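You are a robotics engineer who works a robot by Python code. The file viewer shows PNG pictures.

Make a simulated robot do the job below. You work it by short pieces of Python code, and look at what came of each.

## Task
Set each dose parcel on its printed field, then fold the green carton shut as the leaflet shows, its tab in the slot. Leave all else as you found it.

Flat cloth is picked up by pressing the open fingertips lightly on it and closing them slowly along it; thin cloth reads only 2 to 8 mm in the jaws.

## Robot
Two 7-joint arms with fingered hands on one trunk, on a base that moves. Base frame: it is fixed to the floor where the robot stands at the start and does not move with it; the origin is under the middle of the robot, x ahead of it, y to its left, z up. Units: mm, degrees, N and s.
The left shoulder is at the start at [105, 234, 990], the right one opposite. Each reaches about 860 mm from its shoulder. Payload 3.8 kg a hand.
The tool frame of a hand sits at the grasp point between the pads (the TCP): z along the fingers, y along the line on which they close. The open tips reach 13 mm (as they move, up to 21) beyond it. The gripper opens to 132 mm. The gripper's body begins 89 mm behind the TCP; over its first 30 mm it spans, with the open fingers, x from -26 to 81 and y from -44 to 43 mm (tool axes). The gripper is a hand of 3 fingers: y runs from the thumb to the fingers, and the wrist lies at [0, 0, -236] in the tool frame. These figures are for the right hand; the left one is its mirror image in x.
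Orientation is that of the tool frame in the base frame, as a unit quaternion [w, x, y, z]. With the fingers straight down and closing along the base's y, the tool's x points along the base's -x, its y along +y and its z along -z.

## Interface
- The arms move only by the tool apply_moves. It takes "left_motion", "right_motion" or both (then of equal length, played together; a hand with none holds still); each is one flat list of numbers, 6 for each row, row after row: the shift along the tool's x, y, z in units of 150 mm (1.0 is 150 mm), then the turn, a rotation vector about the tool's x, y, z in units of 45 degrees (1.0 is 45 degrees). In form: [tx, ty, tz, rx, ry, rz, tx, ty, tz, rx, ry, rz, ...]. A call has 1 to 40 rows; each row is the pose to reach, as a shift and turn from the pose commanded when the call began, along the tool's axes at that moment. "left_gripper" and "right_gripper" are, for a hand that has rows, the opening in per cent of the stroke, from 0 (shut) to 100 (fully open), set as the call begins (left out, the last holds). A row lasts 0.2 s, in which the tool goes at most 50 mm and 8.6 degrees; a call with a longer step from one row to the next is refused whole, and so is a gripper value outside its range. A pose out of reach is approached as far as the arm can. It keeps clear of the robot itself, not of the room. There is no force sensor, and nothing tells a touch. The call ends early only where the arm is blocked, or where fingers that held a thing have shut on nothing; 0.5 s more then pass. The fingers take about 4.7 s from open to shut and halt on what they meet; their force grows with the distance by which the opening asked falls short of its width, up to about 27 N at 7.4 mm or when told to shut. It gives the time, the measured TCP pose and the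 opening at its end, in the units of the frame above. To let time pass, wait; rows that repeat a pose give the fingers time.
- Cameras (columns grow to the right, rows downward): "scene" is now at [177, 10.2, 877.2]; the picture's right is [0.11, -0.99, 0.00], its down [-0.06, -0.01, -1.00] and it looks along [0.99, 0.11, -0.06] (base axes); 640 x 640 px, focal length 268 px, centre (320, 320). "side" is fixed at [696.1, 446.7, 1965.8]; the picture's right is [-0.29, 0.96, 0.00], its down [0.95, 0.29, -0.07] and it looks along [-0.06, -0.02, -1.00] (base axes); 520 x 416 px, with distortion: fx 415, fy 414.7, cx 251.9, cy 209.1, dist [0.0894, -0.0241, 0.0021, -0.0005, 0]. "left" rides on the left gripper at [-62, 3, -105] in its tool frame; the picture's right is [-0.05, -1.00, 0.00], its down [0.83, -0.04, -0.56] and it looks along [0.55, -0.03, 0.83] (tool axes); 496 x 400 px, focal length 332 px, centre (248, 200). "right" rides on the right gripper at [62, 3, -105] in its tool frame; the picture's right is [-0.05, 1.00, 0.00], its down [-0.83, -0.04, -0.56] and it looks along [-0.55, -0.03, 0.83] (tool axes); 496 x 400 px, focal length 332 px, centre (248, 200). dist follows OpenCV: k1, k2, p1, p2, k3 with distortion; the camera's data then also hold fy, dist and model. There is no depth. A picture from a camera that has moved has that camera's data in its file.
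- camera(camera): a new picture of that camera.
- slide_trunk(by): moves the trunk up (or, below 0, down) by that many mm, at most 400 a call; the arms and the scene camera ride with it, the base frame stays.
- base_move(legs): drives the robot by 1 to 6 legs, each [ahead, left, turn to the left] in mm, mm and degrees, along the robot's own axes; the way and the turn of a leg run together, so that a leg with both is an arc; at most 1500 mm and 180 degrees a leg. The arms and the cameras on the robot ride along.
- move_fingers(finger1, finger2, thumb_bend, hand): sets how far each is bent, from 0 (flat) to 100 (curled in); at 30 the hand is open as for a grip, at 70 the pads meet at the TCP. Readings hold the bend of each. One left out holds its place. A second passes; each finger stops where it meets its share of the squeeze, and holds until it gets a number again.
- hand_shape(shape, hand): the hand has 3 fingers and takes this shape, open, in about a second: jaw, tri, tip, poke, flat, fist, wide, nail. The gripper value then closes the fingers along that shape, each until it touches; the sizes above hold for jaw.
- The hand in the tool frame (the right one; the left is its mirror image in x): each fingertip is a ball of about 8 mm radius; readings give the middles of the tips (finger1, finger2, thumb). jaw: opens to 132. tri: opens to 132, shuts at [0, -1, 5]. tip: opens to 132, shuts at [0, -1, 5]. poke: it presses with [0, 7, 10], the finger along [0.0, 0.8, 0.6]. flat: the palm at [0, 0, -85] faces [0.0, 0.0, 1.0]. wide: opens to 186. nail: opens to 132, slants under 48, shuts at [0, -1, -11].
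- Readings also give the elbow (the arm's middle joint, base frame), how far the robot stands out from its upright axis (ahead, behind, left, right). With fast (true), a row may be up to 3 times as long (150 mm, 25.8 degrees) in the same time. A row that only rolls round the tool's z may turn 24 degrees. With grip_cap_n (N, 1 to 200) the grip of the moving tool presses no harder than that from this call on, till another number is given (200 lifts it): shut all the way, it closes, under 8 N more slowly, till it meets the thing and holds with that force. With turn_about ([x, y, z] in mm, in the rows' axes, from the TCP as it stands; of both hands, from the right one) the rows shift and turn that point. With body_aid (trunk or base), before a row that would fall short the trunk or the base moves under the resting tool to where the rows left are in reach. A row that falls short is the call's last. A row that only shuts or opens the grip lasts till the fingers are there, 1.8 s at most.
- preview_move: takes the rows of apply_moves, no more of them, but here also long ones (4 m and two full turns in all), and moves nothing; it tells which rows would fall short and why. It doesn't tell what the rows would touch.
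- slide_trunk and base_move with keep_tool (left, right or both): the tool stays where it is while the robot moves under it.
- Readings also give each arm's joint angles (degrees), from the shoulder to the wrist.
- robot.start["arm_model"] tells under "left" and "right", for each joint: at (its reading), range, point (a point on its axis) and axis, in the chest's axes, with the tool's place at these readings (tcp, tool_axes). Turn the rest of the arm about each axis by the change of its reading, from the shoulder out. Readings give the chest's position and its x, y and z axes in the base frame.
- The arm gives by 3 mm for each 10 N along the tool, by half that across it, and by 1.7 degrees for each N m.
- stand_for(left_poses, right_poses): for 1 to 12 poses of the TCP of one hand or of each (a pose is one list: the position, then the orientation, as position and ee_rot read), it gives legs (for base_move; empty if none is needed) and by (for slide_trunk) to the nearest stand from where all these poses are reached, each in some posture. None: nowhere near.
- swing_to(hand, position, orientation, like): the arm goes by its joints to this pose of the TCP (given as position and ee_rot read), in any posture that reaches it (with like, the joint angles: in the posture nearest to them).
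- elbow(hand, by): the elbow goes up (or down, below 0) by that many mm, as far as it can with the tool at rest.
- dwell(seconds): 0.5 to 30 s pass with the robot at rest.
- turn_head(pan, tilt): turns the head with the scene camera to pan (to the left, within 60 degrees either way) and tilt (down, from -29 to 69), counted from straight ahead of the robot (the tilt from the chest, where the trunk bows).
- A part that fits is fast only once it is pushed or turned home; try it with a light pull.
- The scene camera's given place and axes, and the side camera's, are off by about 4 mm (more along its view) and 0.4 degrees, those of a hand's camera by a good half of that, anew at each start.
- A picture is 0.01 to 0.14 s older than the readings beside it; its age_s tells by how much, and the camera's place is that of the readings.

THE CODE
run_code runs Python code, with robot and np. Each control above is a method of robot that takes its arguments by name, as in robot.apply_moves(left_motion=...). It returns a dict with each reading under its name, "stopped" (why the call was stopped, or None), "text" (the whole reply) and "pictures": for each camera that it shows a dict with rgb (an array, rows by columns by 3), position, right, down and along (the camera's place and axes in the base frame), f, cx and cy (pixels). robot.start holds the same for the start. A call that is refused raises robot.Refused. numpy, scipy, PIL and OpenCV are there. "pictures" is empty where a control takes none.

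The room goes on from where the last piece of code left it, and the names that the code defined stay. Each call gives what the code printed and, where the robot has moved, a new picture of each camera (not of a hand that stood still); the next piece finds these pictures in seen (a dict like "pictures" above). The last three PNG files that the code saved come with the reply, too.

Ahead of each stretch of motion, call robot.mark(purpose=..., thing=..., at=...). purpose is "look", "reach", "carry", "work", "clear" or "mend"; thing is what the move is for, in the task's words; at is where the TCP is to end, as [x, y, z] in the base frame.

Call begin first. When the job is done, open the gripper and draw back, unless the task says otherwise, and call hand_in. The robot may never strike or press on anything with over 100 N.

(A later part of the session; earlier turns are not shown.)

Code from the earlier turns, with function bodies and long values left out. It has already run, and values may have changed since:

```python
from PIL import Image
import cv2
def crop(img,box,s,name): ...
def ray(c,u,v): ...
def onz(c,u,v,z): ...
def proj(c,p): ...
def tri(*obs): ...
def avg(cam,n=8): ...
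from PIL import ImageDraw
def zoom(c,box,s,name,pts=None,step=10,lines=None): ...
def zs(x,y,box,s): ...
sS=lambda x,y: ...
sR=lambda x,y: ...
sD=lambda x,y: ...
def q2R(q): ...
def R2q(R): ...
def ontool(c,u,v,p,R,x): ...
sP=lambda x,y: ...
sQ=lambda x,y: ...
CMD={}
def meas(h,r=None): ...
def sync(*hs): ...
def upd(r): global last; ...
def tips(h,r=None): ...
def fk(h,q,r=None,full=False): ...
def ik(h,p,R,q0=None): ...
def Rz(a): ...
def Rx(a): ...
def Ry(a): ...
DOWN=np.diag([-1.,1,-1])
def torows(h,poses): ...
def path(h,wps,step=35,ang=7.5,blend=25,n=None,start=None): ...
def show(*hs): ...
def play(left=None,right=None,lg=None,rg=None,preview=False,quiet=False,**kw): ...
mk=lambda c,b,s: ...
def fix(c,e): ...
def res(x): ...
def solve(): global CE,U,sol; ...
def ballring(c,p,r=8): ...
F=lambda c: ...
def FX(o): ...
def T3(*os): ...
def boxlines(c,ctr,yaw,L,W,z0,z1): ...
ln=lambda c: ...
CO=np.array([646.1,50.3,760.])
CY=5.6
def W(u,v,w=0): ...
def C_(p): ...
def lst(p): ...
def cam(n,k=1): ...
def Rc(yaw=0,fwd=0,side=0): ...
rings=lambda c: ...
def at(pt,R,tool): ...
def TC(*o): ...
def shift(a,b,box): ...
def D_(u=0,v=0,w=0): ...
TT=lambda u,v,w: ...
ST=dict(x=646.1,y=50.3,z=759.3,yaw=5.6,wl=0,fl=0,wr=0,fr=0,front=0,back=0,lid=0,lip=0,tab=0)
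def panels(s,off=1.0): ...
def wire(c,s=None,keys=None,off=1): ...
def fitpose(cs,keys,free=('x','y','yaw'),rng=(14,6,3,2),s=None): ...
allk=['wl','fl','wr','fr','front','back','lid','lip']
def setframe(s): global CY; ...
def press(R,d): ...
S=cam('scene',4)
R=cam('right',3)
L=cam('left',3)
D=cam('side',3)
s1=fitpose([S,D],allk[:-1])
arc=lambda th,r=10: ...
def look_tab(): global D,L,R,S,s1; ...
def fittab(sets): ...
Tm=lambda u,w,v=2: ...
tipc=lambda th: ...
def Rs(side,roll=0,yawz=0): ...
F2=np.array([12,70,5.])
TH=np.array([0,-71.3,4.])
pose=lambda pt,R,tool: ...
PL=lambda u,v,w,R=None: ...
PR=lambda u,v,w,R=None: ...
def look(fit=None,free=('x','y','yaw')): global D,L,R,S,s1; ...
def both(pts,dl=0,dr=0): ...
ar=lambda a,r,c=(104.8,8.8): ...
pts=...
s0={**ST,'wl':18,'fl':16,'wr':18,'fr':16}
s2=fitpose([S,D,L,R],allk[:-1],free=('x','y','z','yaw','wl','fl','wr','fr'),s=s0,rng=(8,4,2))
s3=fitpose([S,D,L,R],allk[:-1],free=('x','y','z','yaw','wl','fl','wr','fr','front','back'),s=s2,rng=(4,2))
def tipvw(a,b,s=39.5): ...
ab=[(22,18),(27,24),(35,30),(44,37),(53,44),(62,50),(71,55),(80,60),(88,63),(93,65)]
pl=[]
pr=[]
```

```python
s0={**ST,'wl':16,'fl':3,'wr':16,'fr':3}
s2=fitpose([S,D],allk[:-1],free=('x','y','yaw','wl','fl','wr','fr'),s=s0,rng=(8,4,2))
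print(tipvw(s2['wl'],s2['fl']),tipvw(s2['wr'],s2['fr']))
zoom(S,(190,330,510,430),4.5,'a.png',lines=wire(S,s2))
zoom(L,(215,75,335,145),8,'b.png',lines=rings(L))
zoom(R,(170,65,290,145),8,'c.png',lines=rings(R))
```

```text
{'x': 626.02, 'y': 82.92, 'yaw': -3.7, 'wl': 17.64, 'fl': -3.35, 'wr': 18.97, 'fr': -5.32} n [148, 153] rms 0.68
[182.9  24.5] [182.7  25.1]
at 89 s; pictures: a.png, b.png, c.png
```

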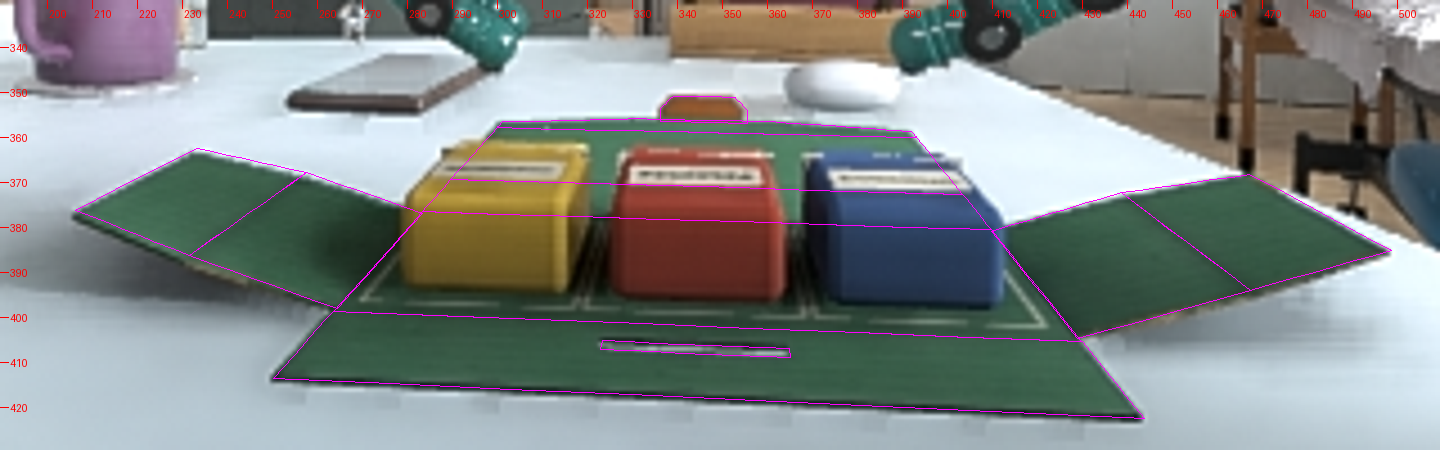

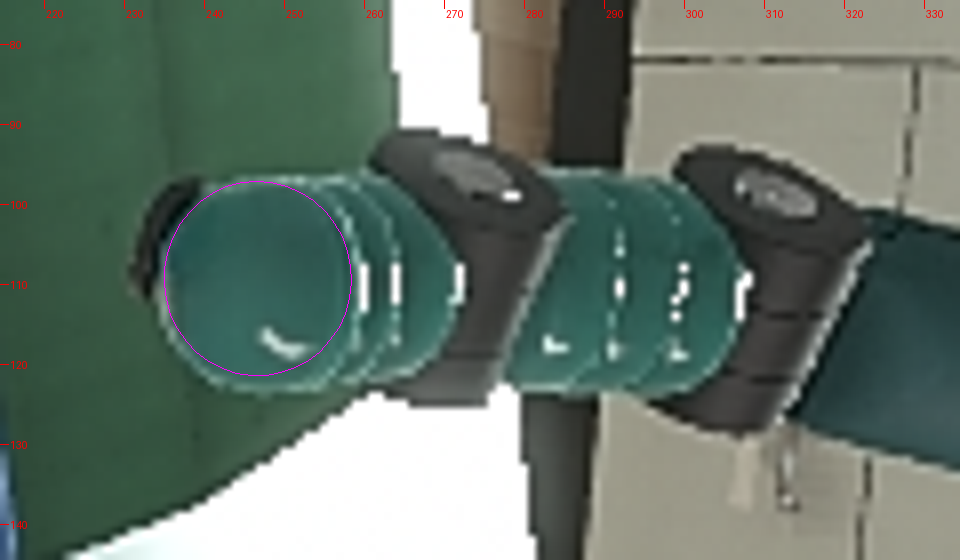

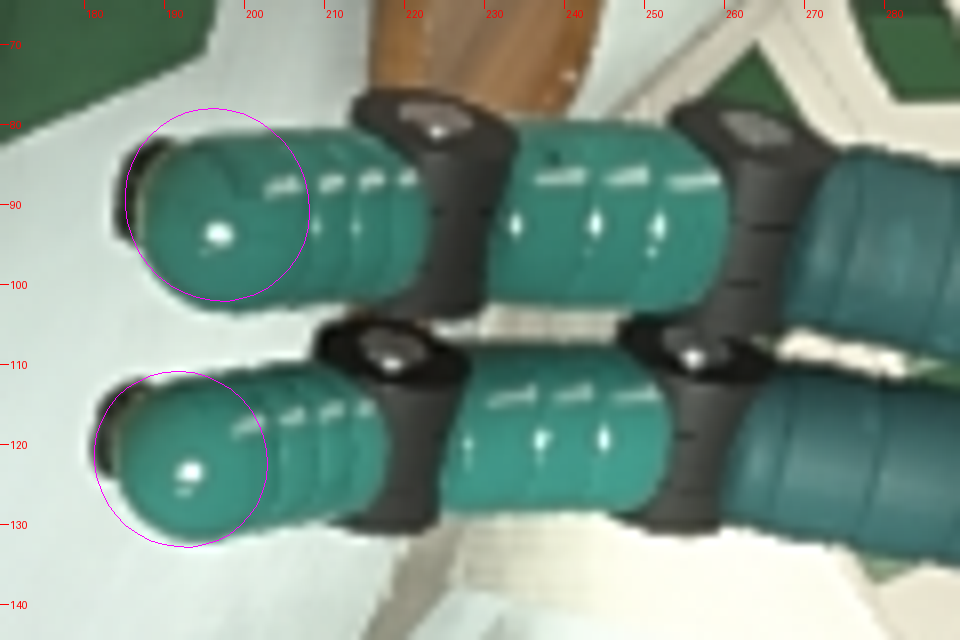

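```python
setframe(s2)
RLw=Rs(-66,8); RRw=Rs(75,20)
pl=path('left',[PL(-6,170,62),PL(-6,203,42),PL(-6,202,14),PL(-6,186,11)],step=30,blend=8,n=10)
pr=path('right',[PR(0,-170,62),PR(0,-203,42),PR(0,-202,14),PR(0,-186,11.5)],step=30,blend=8,n=10)
pts=[(179,11.8),(174,20),(166,29),(157,34)]
pl+=[PL(-6,v,w) for v,w in pts]; pr+=[PR(0,-v,w) for v,w in pts]
print(np.array([C_(p+R_@F2) for p,R_ in pl]))
robot.mark(purpose='mend',thing="green carton's side walls",at=lst(pr[-1][0]))
play(left=pl,right=pr)
look(['front','back','lid'])
zoom(S,(190,310,510,440),4.5,'a.png',lines=wire(S,ST,['front','base']),step=20)
```

```text
[[  3.3  75.2  69. ]
 [  1.5  93.7  67.6]
 [ -0.6 114.7  66. ]
 [ -2.6 135.7  64.5]
 [ -4.7 156.7  62.9]
 [ -6.  177.1  57.7]
 [ -6.  196.3  46.1]
 [ -6.  202.5  27.4]
 [ -6.  195.6  13. ]
 [ -6.  186.   11. ]
 [ -6.  179.   11.8]
 [ -6.  174.   20. ]
 [ -6.  166.   29. ]
 [ -6.  157.   34. ]]
left pos [631.5 215.9 859.3] err [ 0.2 -0.1 -1. ] rot err [ 0.4  0.1 -0. ] gap 124.9 bend [32.0, 33.0, 32.0] 
   tips [[-11.3, 70.2, 4.2], [12.1, 69.6, 5.4], [0.8, -72.1, 5.0]] q [71.4, 74.9, -27.8, 96.9, -45.5, 61.2, -71.7]
right pos [594.8 -57.8 860.2] err [ 1.8 -0.2  1.2] rot err [-0.2 -0.1 -0.1] gap 123.5 bend [32.0, 32.0, 33.0] 
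   tips [[12.3, 69.5, 5.8], [-11.5, 70.4, 4.0], [0.3, -72.5, 4.6]] q [61.5, 71.1, -20.7, 101.7, 138.2, -55.0, -87.6]
L [[17.1, 158.2, 36.5], [-6.1, 156.9, 33.4], [-12.7, 98.7, 162.9]] R [[-56.1, -118.6, 158.2], [-34.2, -120.1, 167.7], [2.1, -157.0, 33.9]] elbows [380.0, 590.4, 910.7] [294.0, -411.7, 877.4]
{'x': 626.23, 'y': 82.64, 'yaw': -3.75} n [68, 125] rms 0.65
at 92 s; pictures: scene, right, left, side, a.png
```

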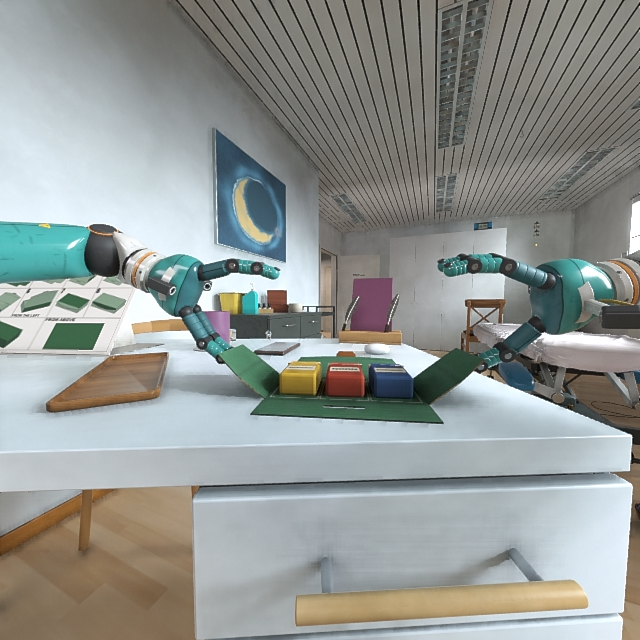

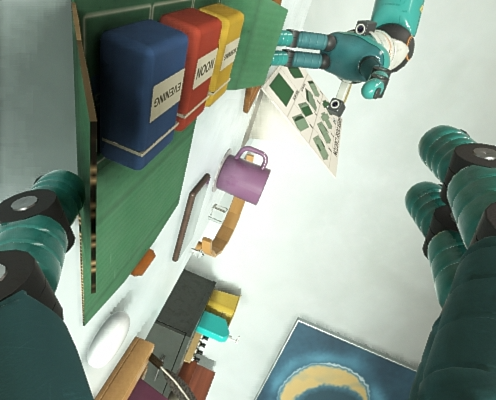

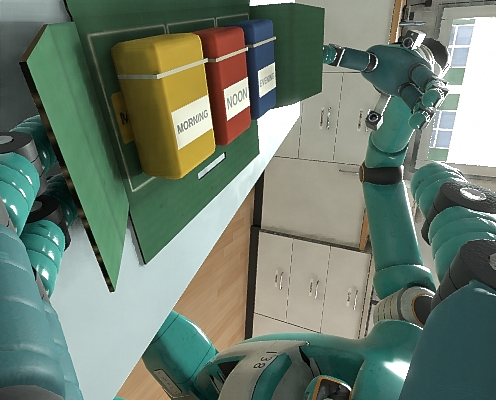

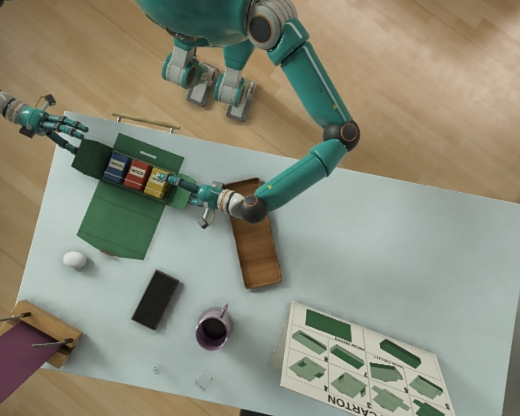

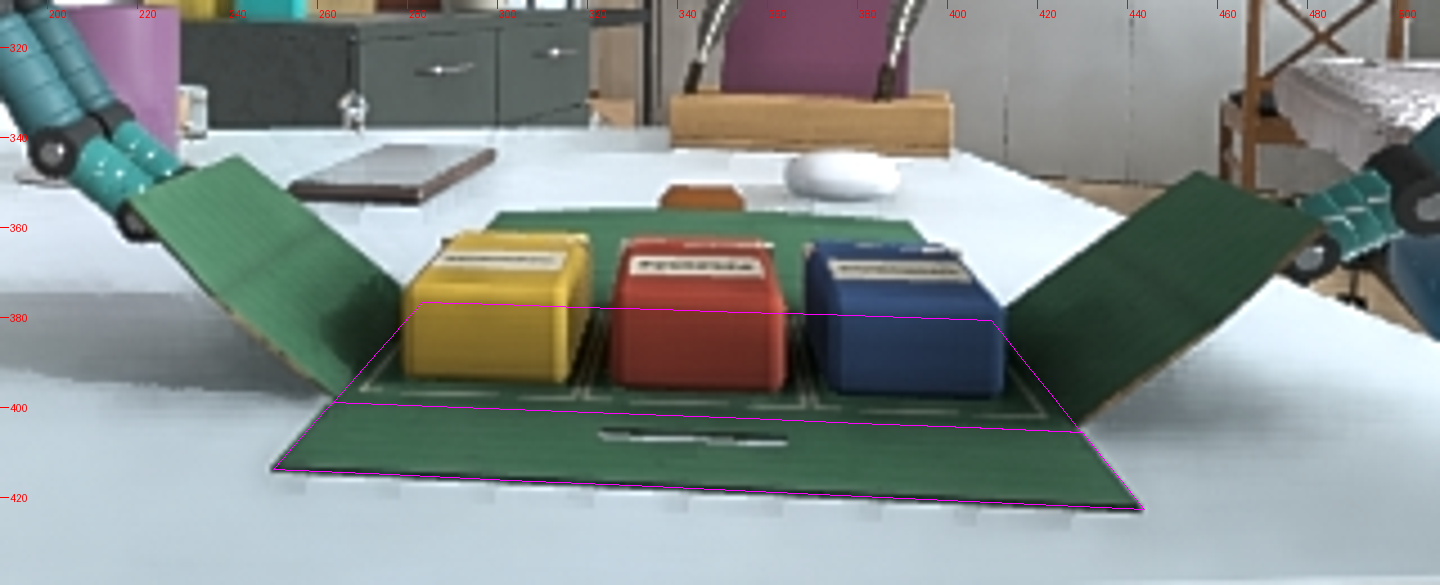

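```python
setframe({k:s1[k] for k in('x','y','z','yaw')})
pts=[(150,34.5),(138,34.5),(125,35),(112,36.5),(101,38),(95,38.5)]
pl=[PL(-8,v-0.7,w) for v,w in pts]; pr=[PR(0,-v-0.6,w-1) for v,w in pts]
robot.mark(purpose='work',thing="green carton's side walls",at=lst(pr[-1][0]))
r=play(left=pl,right=pr); print(r['time_s'])
look(['front','back','lid'])
s0={**s1,'wl':114,'fl':4,'wr':114,'fr':4}
zoom(S,(240,310,460,430),6,'a.png',lines=wire(S,s0,['front','wl','wr','fl','fr'],0),step=20)
zoom(R,(0,0,250,300),3,'b.png',lines=wire(R,s0,['wl','wr','fl','fr'],0),step=20)
zoom(L,(0,20,250,340),3,'c.png',lines=wire(L,s0,['wl','wr','fl','fr'],0),step=20)
```

```text
left pos [624.5 154.  864.2] err [-1.1  0.8 -0.6] rot err [ 0.5 -0.2 -0.2] gap 124.8 bend [33.0, 32.0, 32.0] 
   tips [[-12.5, 68.9, 5.6], [11.8, 71.3, 5.8], [0.8, -72.1, 5.0]] q [77.7, 70.1, -33.2, 101.2, -52.6, 55.0, -62.9]
right pos [597.8   3.4 862.9] err [0.7 0.1 0.4] rot err [-0.3 -0.  -0.1] gap 124.1 bend [32.0, 32.0, 32.0] 
   tips [[12.3, 69.5, 5.8], [-11.5, 70.4, 4.0], [-0.1, -71.0, 4.2]] q [68.6, 67.1, -28.0, 105.6, 131.1, -47.4, -80.0]
93.7
L [[15.2, 94.5, 42.3], [-8.5, 95.4, 36.6], [-16.3, 36.6, 167.7]] R [[-57.2, -57.0, 160.9], [-35.3, -58.5, 170.3], [0.8, -95.6, 38.3]] elbows [405.4, 564.1, 909.0] [320.2, -391.5, 869.3]
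{'x': 625.81, 'y': 84.08, 'yaw': -3.74} n [70, 127] rms 0.69
at 94 s; pictures: scene, right, left, side, a.png, b.png, c.png
```

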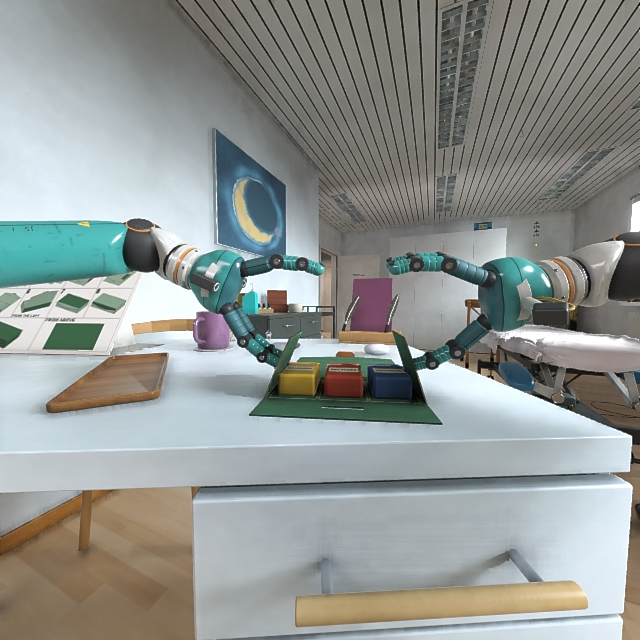

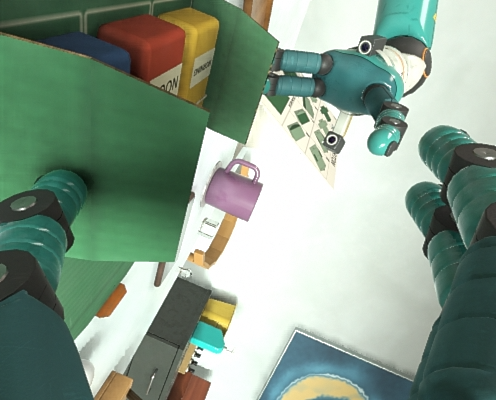

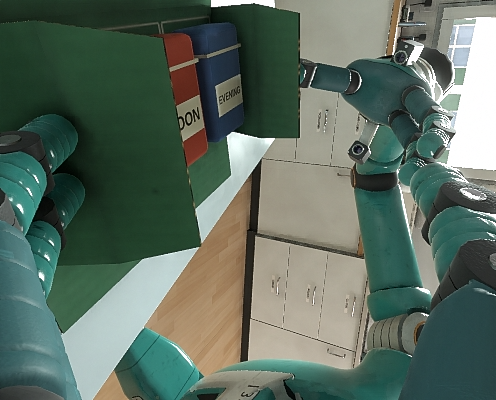

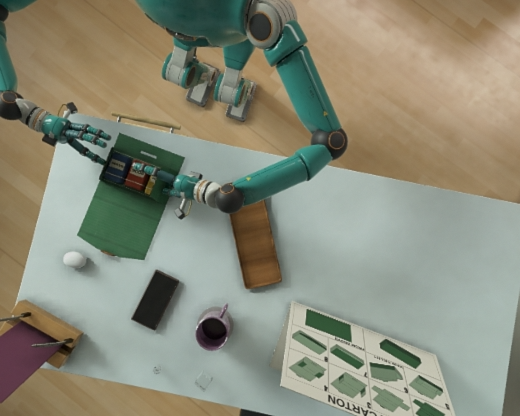

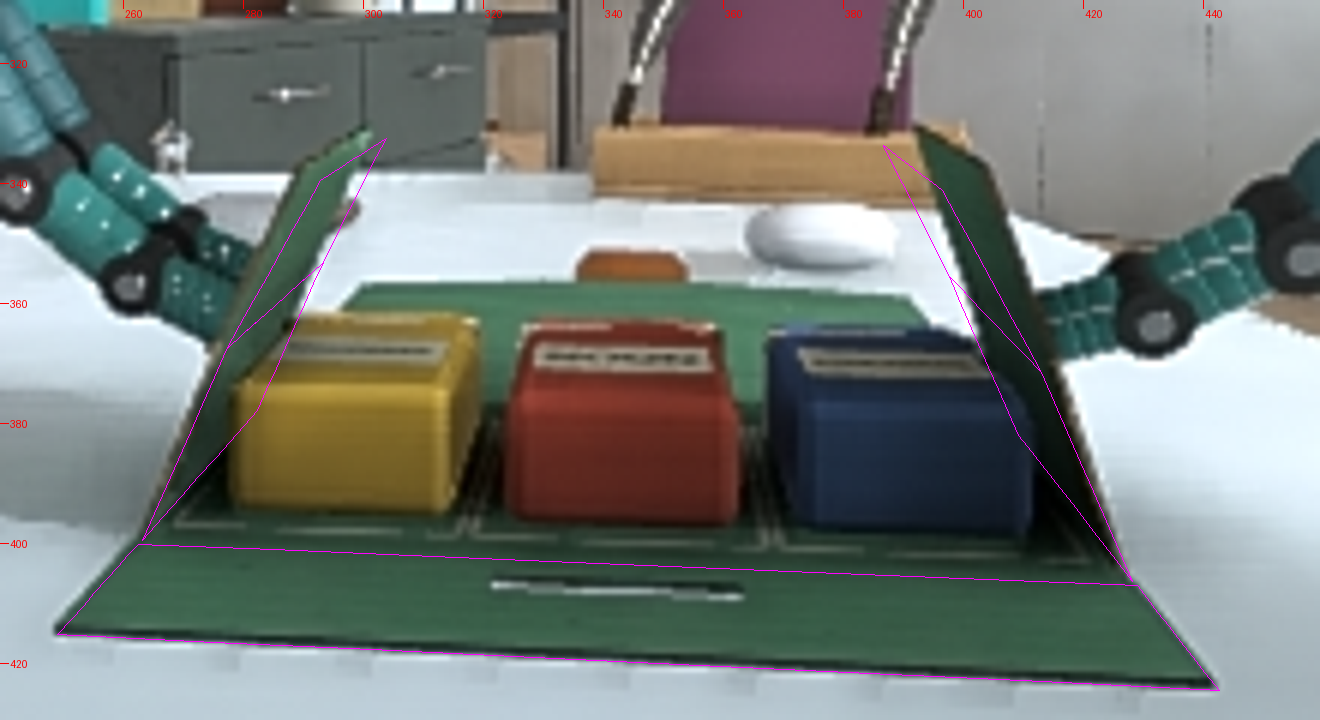

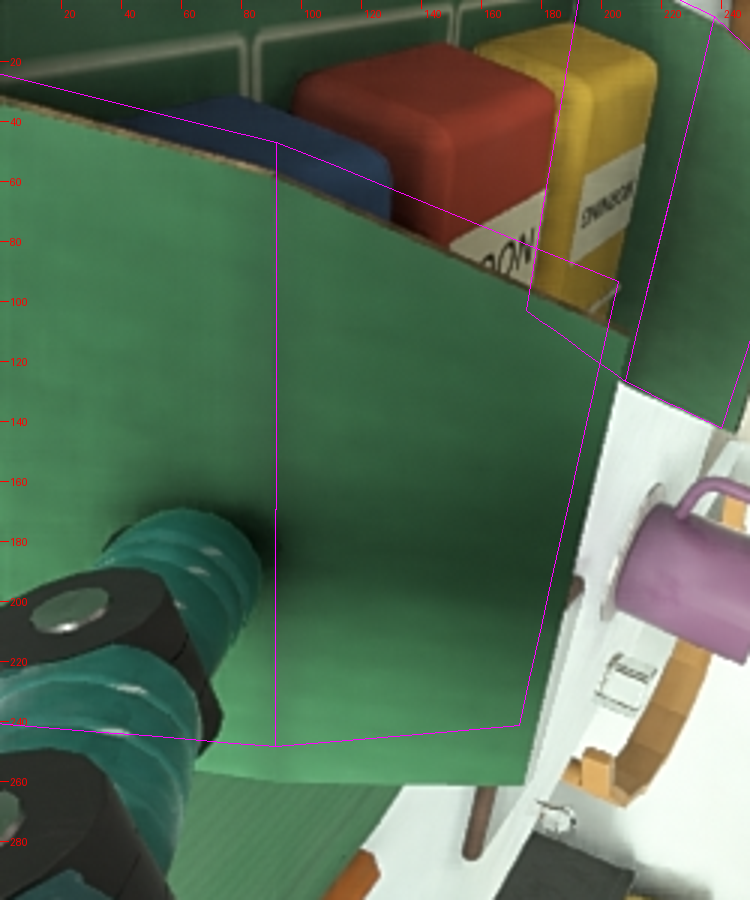

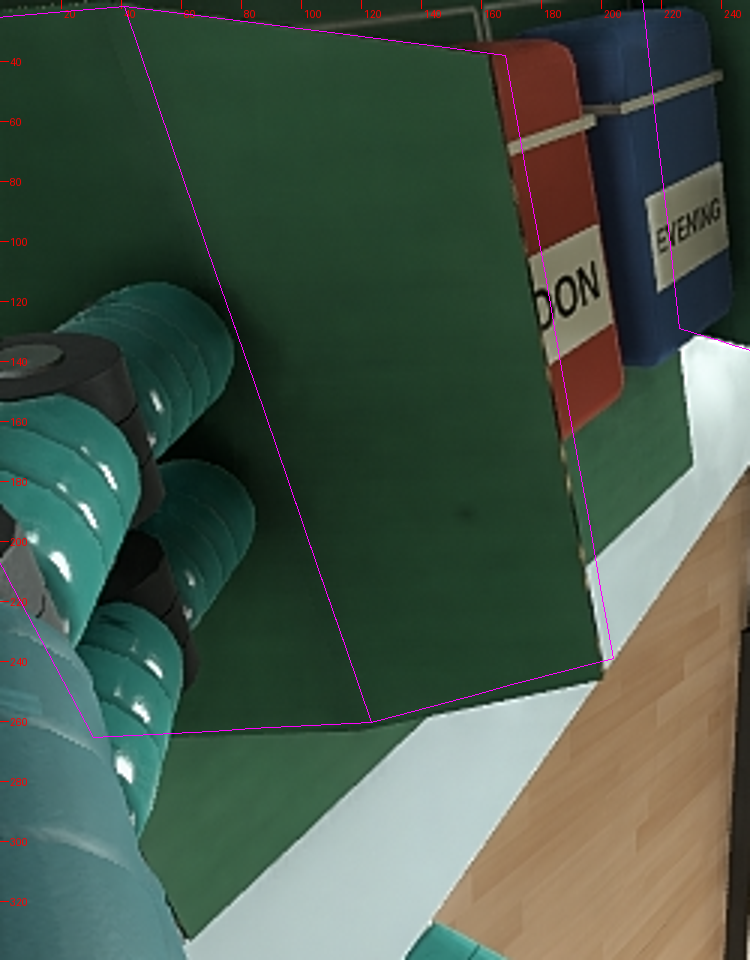

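```python
setframe({k:s1[k] for k in('x','y','z','yaw')})
def onwall(a,s,n=9):
    a=np.radians(a); return (101.3+s*np.cos(a)+n*np.sin(a),1+s*np.sin(a)-n*np.cos(a))
print(C_(CMD['left'][0]+RLw@F2),C_(CMD['right'][0]+RRw@TH))
pl=[PL(-8,92.0,38.5)]; pr=[PR(0,-94.8,37.7)]
robot.mark(purpose='work',thing="green carton's side walls",at=lst(pr[-1][0]))
play(left=pl,right=pr,quiet=True); upd(robot.dwell(seconds=2))
S=cam('scene',4); s2=fitpose([S],['wl','fl','wr','fr'],free=('wl','wr'),s={**ST,'wl':114,'wr':114,'fl':0,'fr':0},rng=(5,3,2))
pts=[onwall(a,37) for a in(105,88,70,55,47)]
pl=[PL(-8,v,w) for v,w in pts]; pr=[PR(0,-v-0.6,w-1) for v,w in pts]
robot.mark(purpose='reach',thing="green carton's side flaps",at=lst(pr[-1][0]))
play(left=pl,right=pr)
look(['front','back','lid'])
s2=fitpose([S,D],['wl','fl','wr','fr'],free=('wl','wr'),s={**s1,'wl':58,'wr':58,'fl':0,'fr':0},rng=(12,5,3,2))
zoom(S,(210,310,490,430),5,'a.png',lines=wire(S,s2,['front','wl','wr','fl','fr'],0),step=20)
```

```text
[-7.5 92.9 38.5] [  0.5 -97.   37.5]
{'wl': 114.6, 'wr': 113.64} n [42] rms 1.03
left pos [625.4 193.2 848.4] err [-2.3 -0.2  0.2] rot err [ 0.3 -0.1 -0.1] gap 125.0 bend [33.0, 32.0, 32.0] 
   tips [[-11.7, 69.1, 5.6], [12.2, 69.4, 6.3], [0.8, -72.1, 5.0]] q [71.6, 72.6, -29.1, 99.0, -48.5, 58.4, -69.8]
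right pos [595.  -34.3 847.2] err [ 0.8 -1.   1.3] rot err [-0.  -0.1 -0.1] gap 123.7 bend [32.0, 32.0, 33.0] 
   tips [[12.3, 69.5, 5.8], [-11.5, 70.4, 4.0], [-0.3, -70.8, 3.8]] q [63.0, 68.8, -24.0, 103.0, 135.6, -51.6, -86.7]
L [[13.2, 132.1, 26.1], [-10.3, 131.6, 22.2], [-17.3, 74.7, 152.0]] R [[-57.1, -96.5, 145.3], [-35.2, -98.0, 154.7], [1.0, -134.8, 22.9]] elbows [385.8, 581.7, 904.9] [300.0, -405.0, 865.2]
{'x': 625.56, 'y': 84.38, 'yaw': -3.78} n [65, 128] rms 0.65
{'wl': 62.24, 'wr': 62.32} n [49, 66] rms 0.55
at 98 s; pictures: scene, right, left, side, a.png
```

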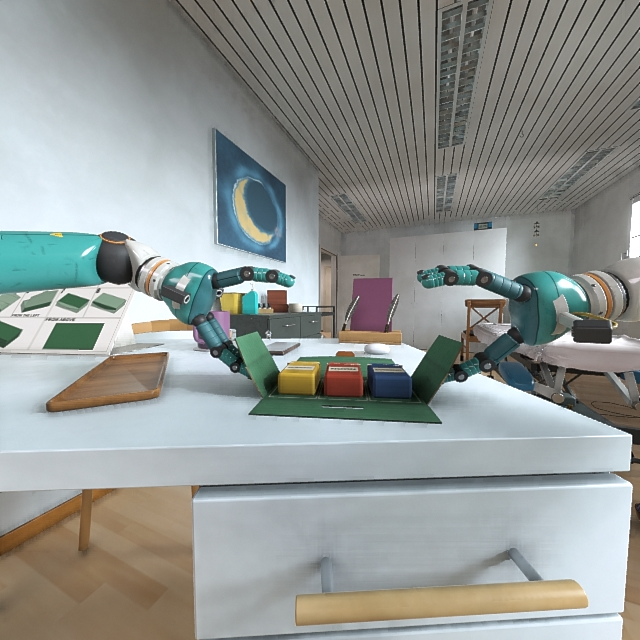

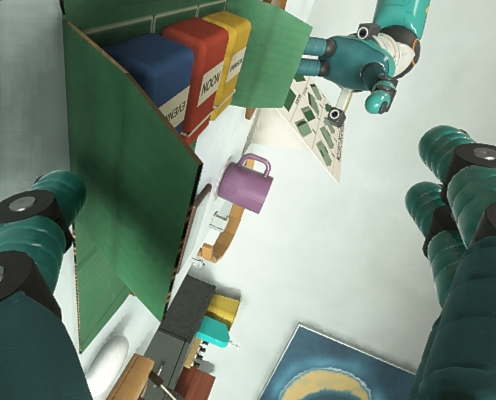

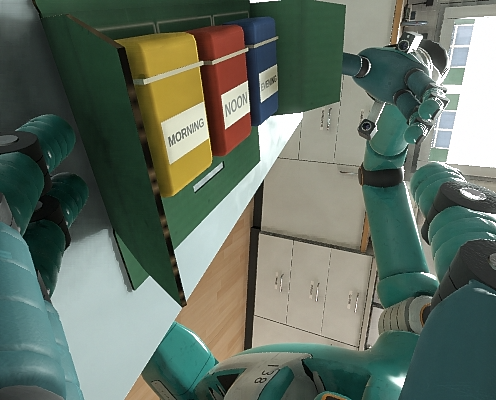

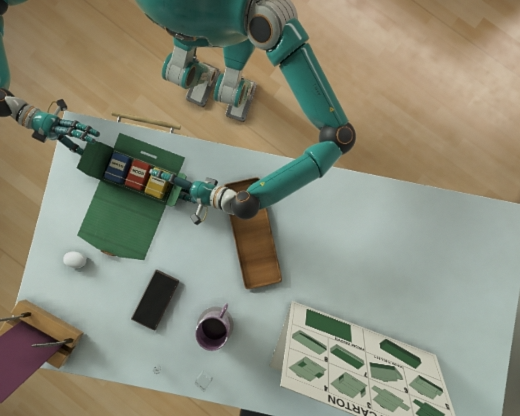

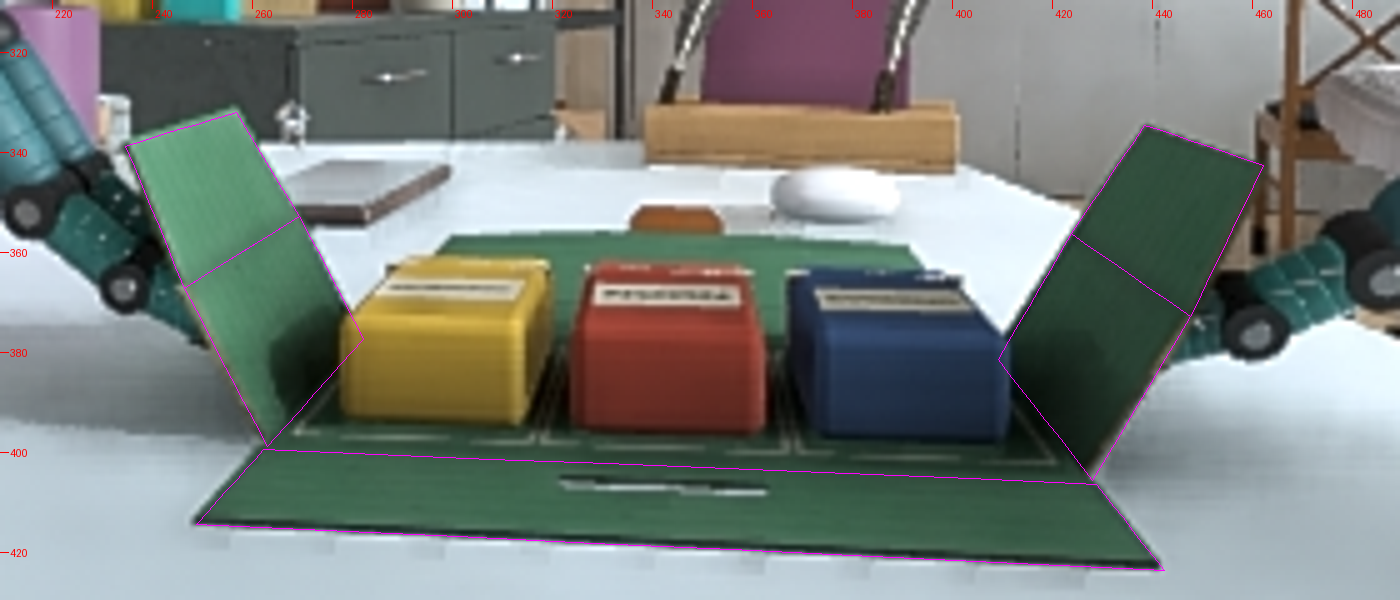

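```python
setframe(s2)
def onflap(a,b,s,n=8.5):
    c=np.radians(a+b); return tipvw(a,b,s)+n*np.array([np.sin(c),-np.cos(c)])
def Rsp(side,roll,psi=-4.85,yawz=0): return Rz(CY+yawz)@Ry(-roll)@Rx(side)@Rz(psi)@DOWN
# left: (alpha,beta,s,tilt)
Lk=[(62,0,34,62),(71,4,33,60),(81,10,31.5,57),(90,19,30,52),(96,29,28.8,46),(99,40,28,39),(101,49,27.6,32),(101,59,27.3,25),(101,67,27.2,18.5),(100,75,27,12.5),(99,82,27,7),(98,87,27,4.5)]
Rk=[(62,0,35),(71,4,33.5),(81,10,31.5),(90,19,30),(95,28,30),(98,36,30),(99,42,30),(100,45,30)]
pl=[PL(-13,*onwall(47,48),Rsp(-65,8,-1.5)),PL(-20,*onwall(50,66),Rsp(-64,9,-3)),PL(-24,*onwall(55,79),Rsp(-63,10))]
pr=[PR(6,-onwall(47,48)[0],onwall(47,48)[1],Rs(77,20)),PR(14,-onwall(50,66)[0],onwall(50,66)[1],Rs(80,20)),PR(14,-onwall(55,80)[0]-1,onwall(55,80)[1]-1,Rs(83,20))]
for a,b,s_,t_ in Lk: pl.append(PL(-24,*onflap(a,b,s_),Rsp(-t_,10)))
for i,(a,b,s_) in enumerate(Rk):
    v,w=onflap(a,b,s_,10); pr.append(PR(14,-v,w-1,Rs(min(88,85+i),20)))
for (p,R_),(q,Q) in zip(pl,pr+[pr[-1]]*9): print(C_(p+R_@F2),C_(p+R_@TH),'|',C_(q+Q@TH),C_(q+Q@[-12,70,5]))
play(left=pl,right=pr,preview=True)
```

```text
[-13.  140.6  30. ] [-22.7  81.7 158.6] | [   6.  -140.6   30. ] [ -29.7 -107.9  163.2]
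[-20.  150.6  45.8] [-35.5  89.4 172.7] | [  14.  -150.6   45.8] [ -22.3 -125.1  180.5]
[-24.  154.   60.6] [-46.   90.5 185.4] | [  14.  -155.6   60.4] [ -22.6 -137.3  196.1]
[-24.  146.1  67.2] [-45.8  80.4 191. ] | [  14.  -147.9   66.4] [ -22.8 -134.6  202.7]
[-24.  132.9  73.7] [-45.4  62.8 195.1] | [  14.  -134.4   72.8] [ -22.9 -123.6  209.3]
[-24.  116.4  77.6] [-44.7  40.  195.2] | [  14.  -117.9   76.6] [ -23.  -109.5  213.3]
[-24.   99.6  77.6] [-43.5  13.1 188.3] | [  14.  -101.    77.1] [-23.  -95.1 213.9]
[-24.   87.   74.7] [-41.8 -10.8 175.9] | [ 14.  -89.4  75.9] [-23.  -83.5 212.7]
[-24.   78.6  70.7] [-39.6 -30.9 159.4] | [ 14.  -81.3  73.6] [-23.  -75.4 210.4]
[-24.   73.   66.8] [-37.2 -46.8 141.7] | [ 14.  -77.2  71.6] [-23.  -71.2 208.4]
[-24.   69.9  63. ] [-34.6 -58.2 122.9] | [ 14.  -74.6  70.2] [-23.  -68.6 207. ]
[-24.   67.8  59.6] [-32.  -66.4 104.9] | [ 14.  -74.6  70.2] [-23.  -68.6 207. ]
[-24.   67.2  56.6] [-29.5 -71.   87.8] | [ 14.  -74.6  70.2] [-23.  -68.6 207. ]
[-24.  67.  54.] [-27.2 -73.6  72. ] | [ 14.  -74.6  70.2] [-23.  -68.6 207. ]
[-24.   67.3  52.2] [-26.1 -74.   64.1] | [ 14.  -74.6  70.2] [-23.  -68.6 207. ]
every row is in reach
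left fingertips at the last pose, as now bent (base frame): [[629.0, 150.0, 816.0], [605.0, 153.0, 811.0], [594.0, 12.0, 823.0]]
right fingertips at the last pose, as now bent (base frame): [[576.0, 19.0, 959.0], [599.0, 17.0, 967.0], [635.0, 9.0, 831.0]]
at 98 s; pictures: scene, side
```

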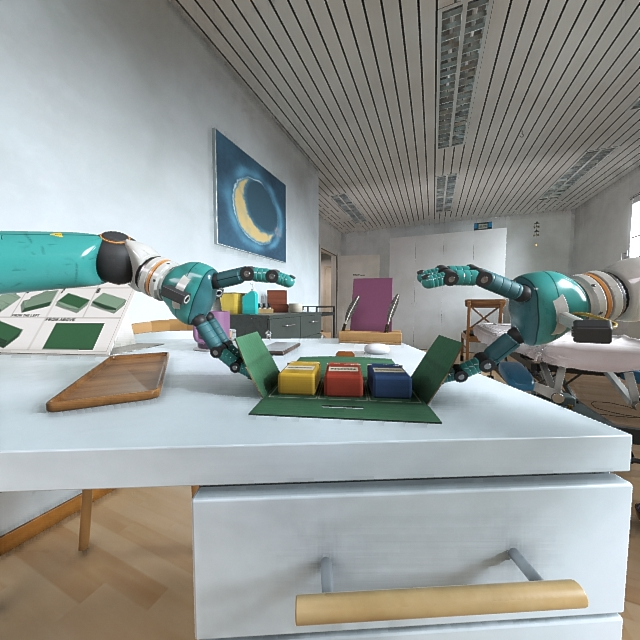

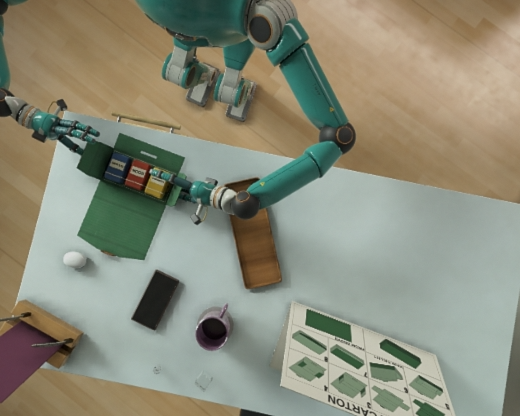

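```python
pr=[pr[0]]+[(p+D_(-6),R_) for p,R_ in pr[1:]]
robot.mark(purpose='work',thing="green carton's side flaps",at=lst(pl[12][0]))
play(left=pl[:13],right=pr)
look(['front','back','lid'])
s0={**s1,'wl':100,'fl':75,'wr':100,'fr':45}
zoom(S,(240,290,460,430),6,'a.png',lines=wire(S,s0,['front','wl','wr','fl','fr'],0),step=20)
```

```text
left pos [603.5  86.5 837.2] err [-0.5  1.5  0.3] rot err [0.1 0.1 0.3] gap 124.6 bend [32.0, 32.0, 32.0] 
   tips [[-11.7, 69.1, 5.6], [12.1, 70.7, 4.7], [0.8, -72.1, 5.0]] q [118.1, 52.1, -63.5, 104.0, -91.8, 86.0, -16.7]
right pos [604.    8.2 897.1] err [-0.2 -1.4  0.5] rot err [-0.  -0.2 -0.1] gap 123.6 bend [32.0, 32.0, 33.0] 
   tips [[12.3, 69.5, 5.8], [-11.5, 70.4, 4.0], [-0.3, -70.8, 3.8]] q [66.5, 57.1, -20.1, 98.6, 137.5, -54.8, -87.0]
L [[-1.8, 65.8, 61.1], [-25.1, 69.4, 57.2], [-30.4, -70.6, 87.2]] R [[-51.9, -69.1, 198.5], [-29.9, -70.9, 207.7], [8.3, -76.2, 71.4]] elbows [501.7, 429.7, 1011.5] [330.6, -364.3, 829.7]
{'x': 625.69, 'y': 84.72, 'yaw': -3.88} n [70, 70] rms 0.76
at 101 s; pictures: scene, right, left, side, a.png
```

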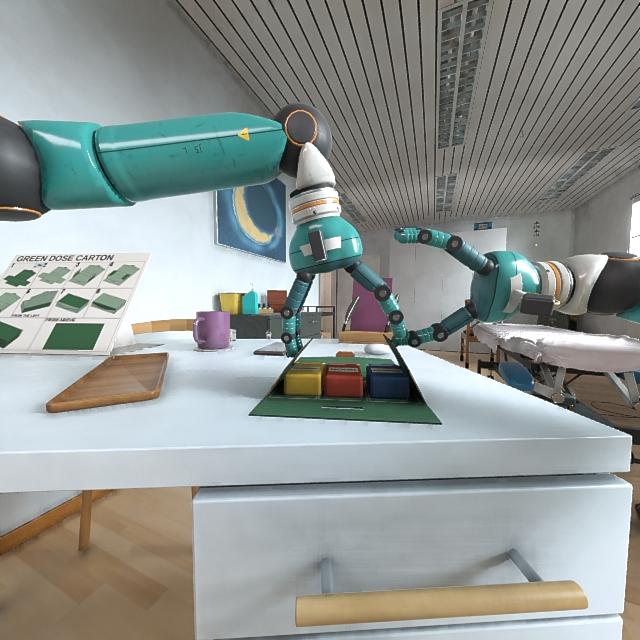

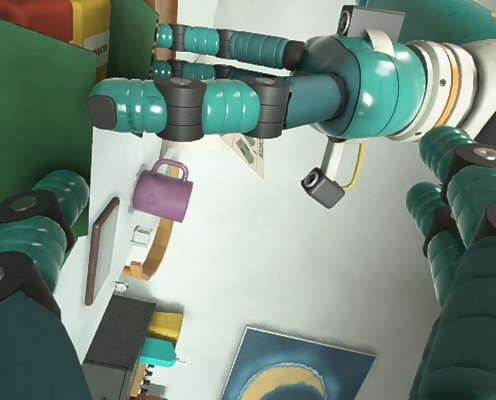

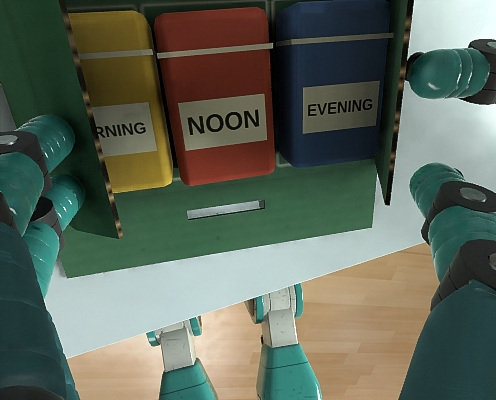

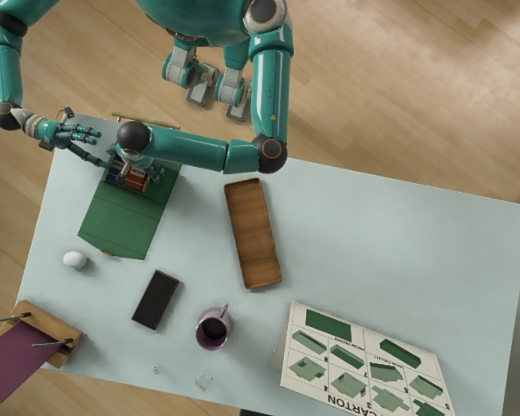

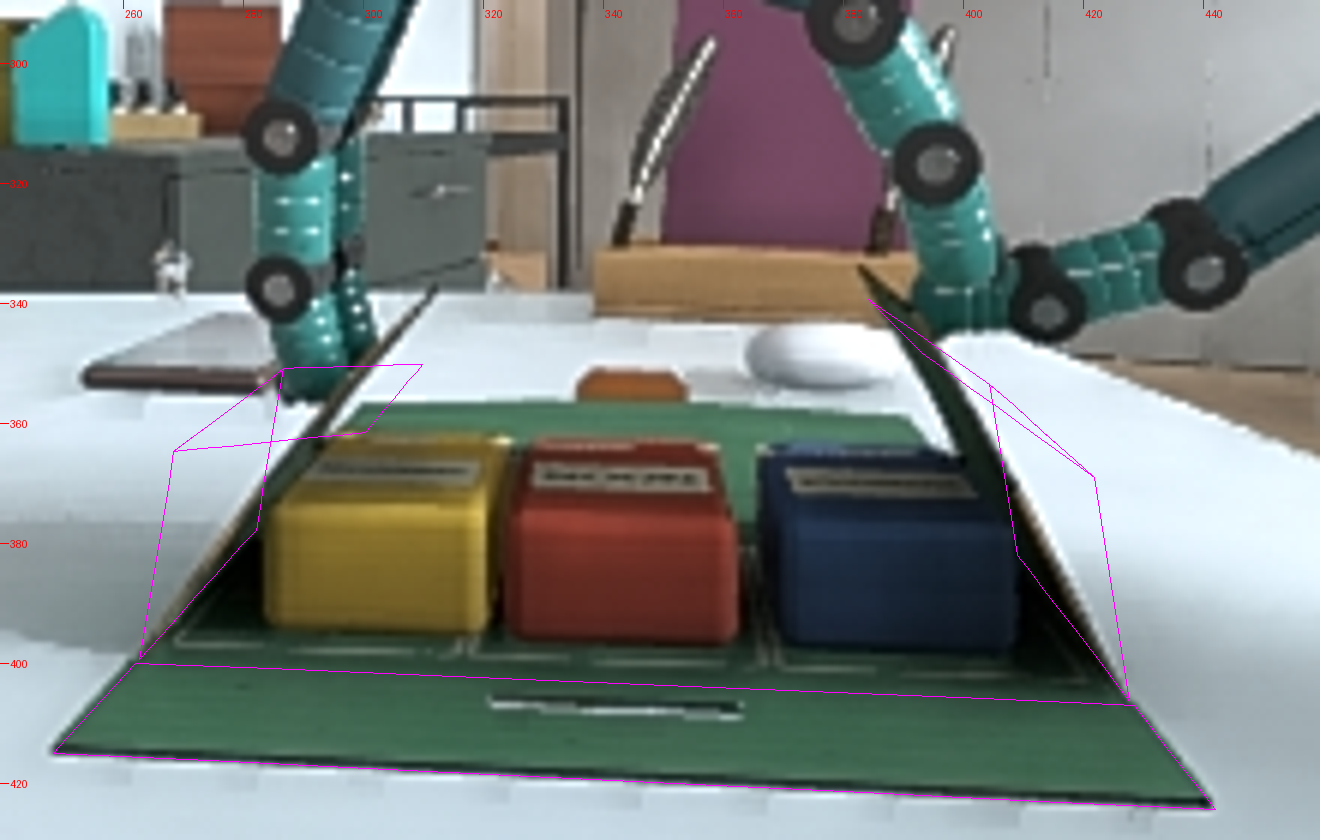

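```python
setframe({k:s1[k] for k in('x','y','z','yaw')})
s0={**ST,'wl':127,'fl':5,'wr':117,'fr':5}
zoom(S,(240,310,460,430),6,'a.png',lines=wire(S,s0,['front','wl','wr','fl','fr'],0),step=20)
def ortho(c,w,name,ur=(-70,70),vr=(-130,130),s=5,fields=True):
    vv,uu=np.meshgrid(np.arange(vr[1],vr[0],-1/s),np.arange(ur[1],ur[0],-1/s))
    Pp=CO+np.c_[uu.ravel(),vv.ravel(),np.full(uu.size,w)]@Rz(CY).T
    px=proj(F(c),Pp).reshape(*uu.shape,2).astype(np.float32)
    im=Image.fromarray(cv2.remap(c['rgb'],px[...,0],px[...,1],cv2.INTER_CUBIC)); d=ImageDraw.Draw(im)
    f=lambda u,v:((vr[1]-v)*s,(ur[1]-u)*s)
    if fields:
        for v0 in(64.2,0,-64.2): d.rectangle([f(43.9,v0+30.8),f(-43.9,v0-30.8)],outline='magenta')
    for v in range(vr[0],vr[1],10): d.text((f(0,v)[0],2),'|%d'%v,fill='cyan')
    for u in range(ur[0],ur[1],10): d.text((2,f(u,0)[1]-5),'-%d'%u,fill='cyan')
    im.save(name)
ortho(L,30,'b.png'); ortho(L,2,'c.png',ur=(-110,70))
```

```text
at 101 s; pictures: a.png, b.png, c.png
```

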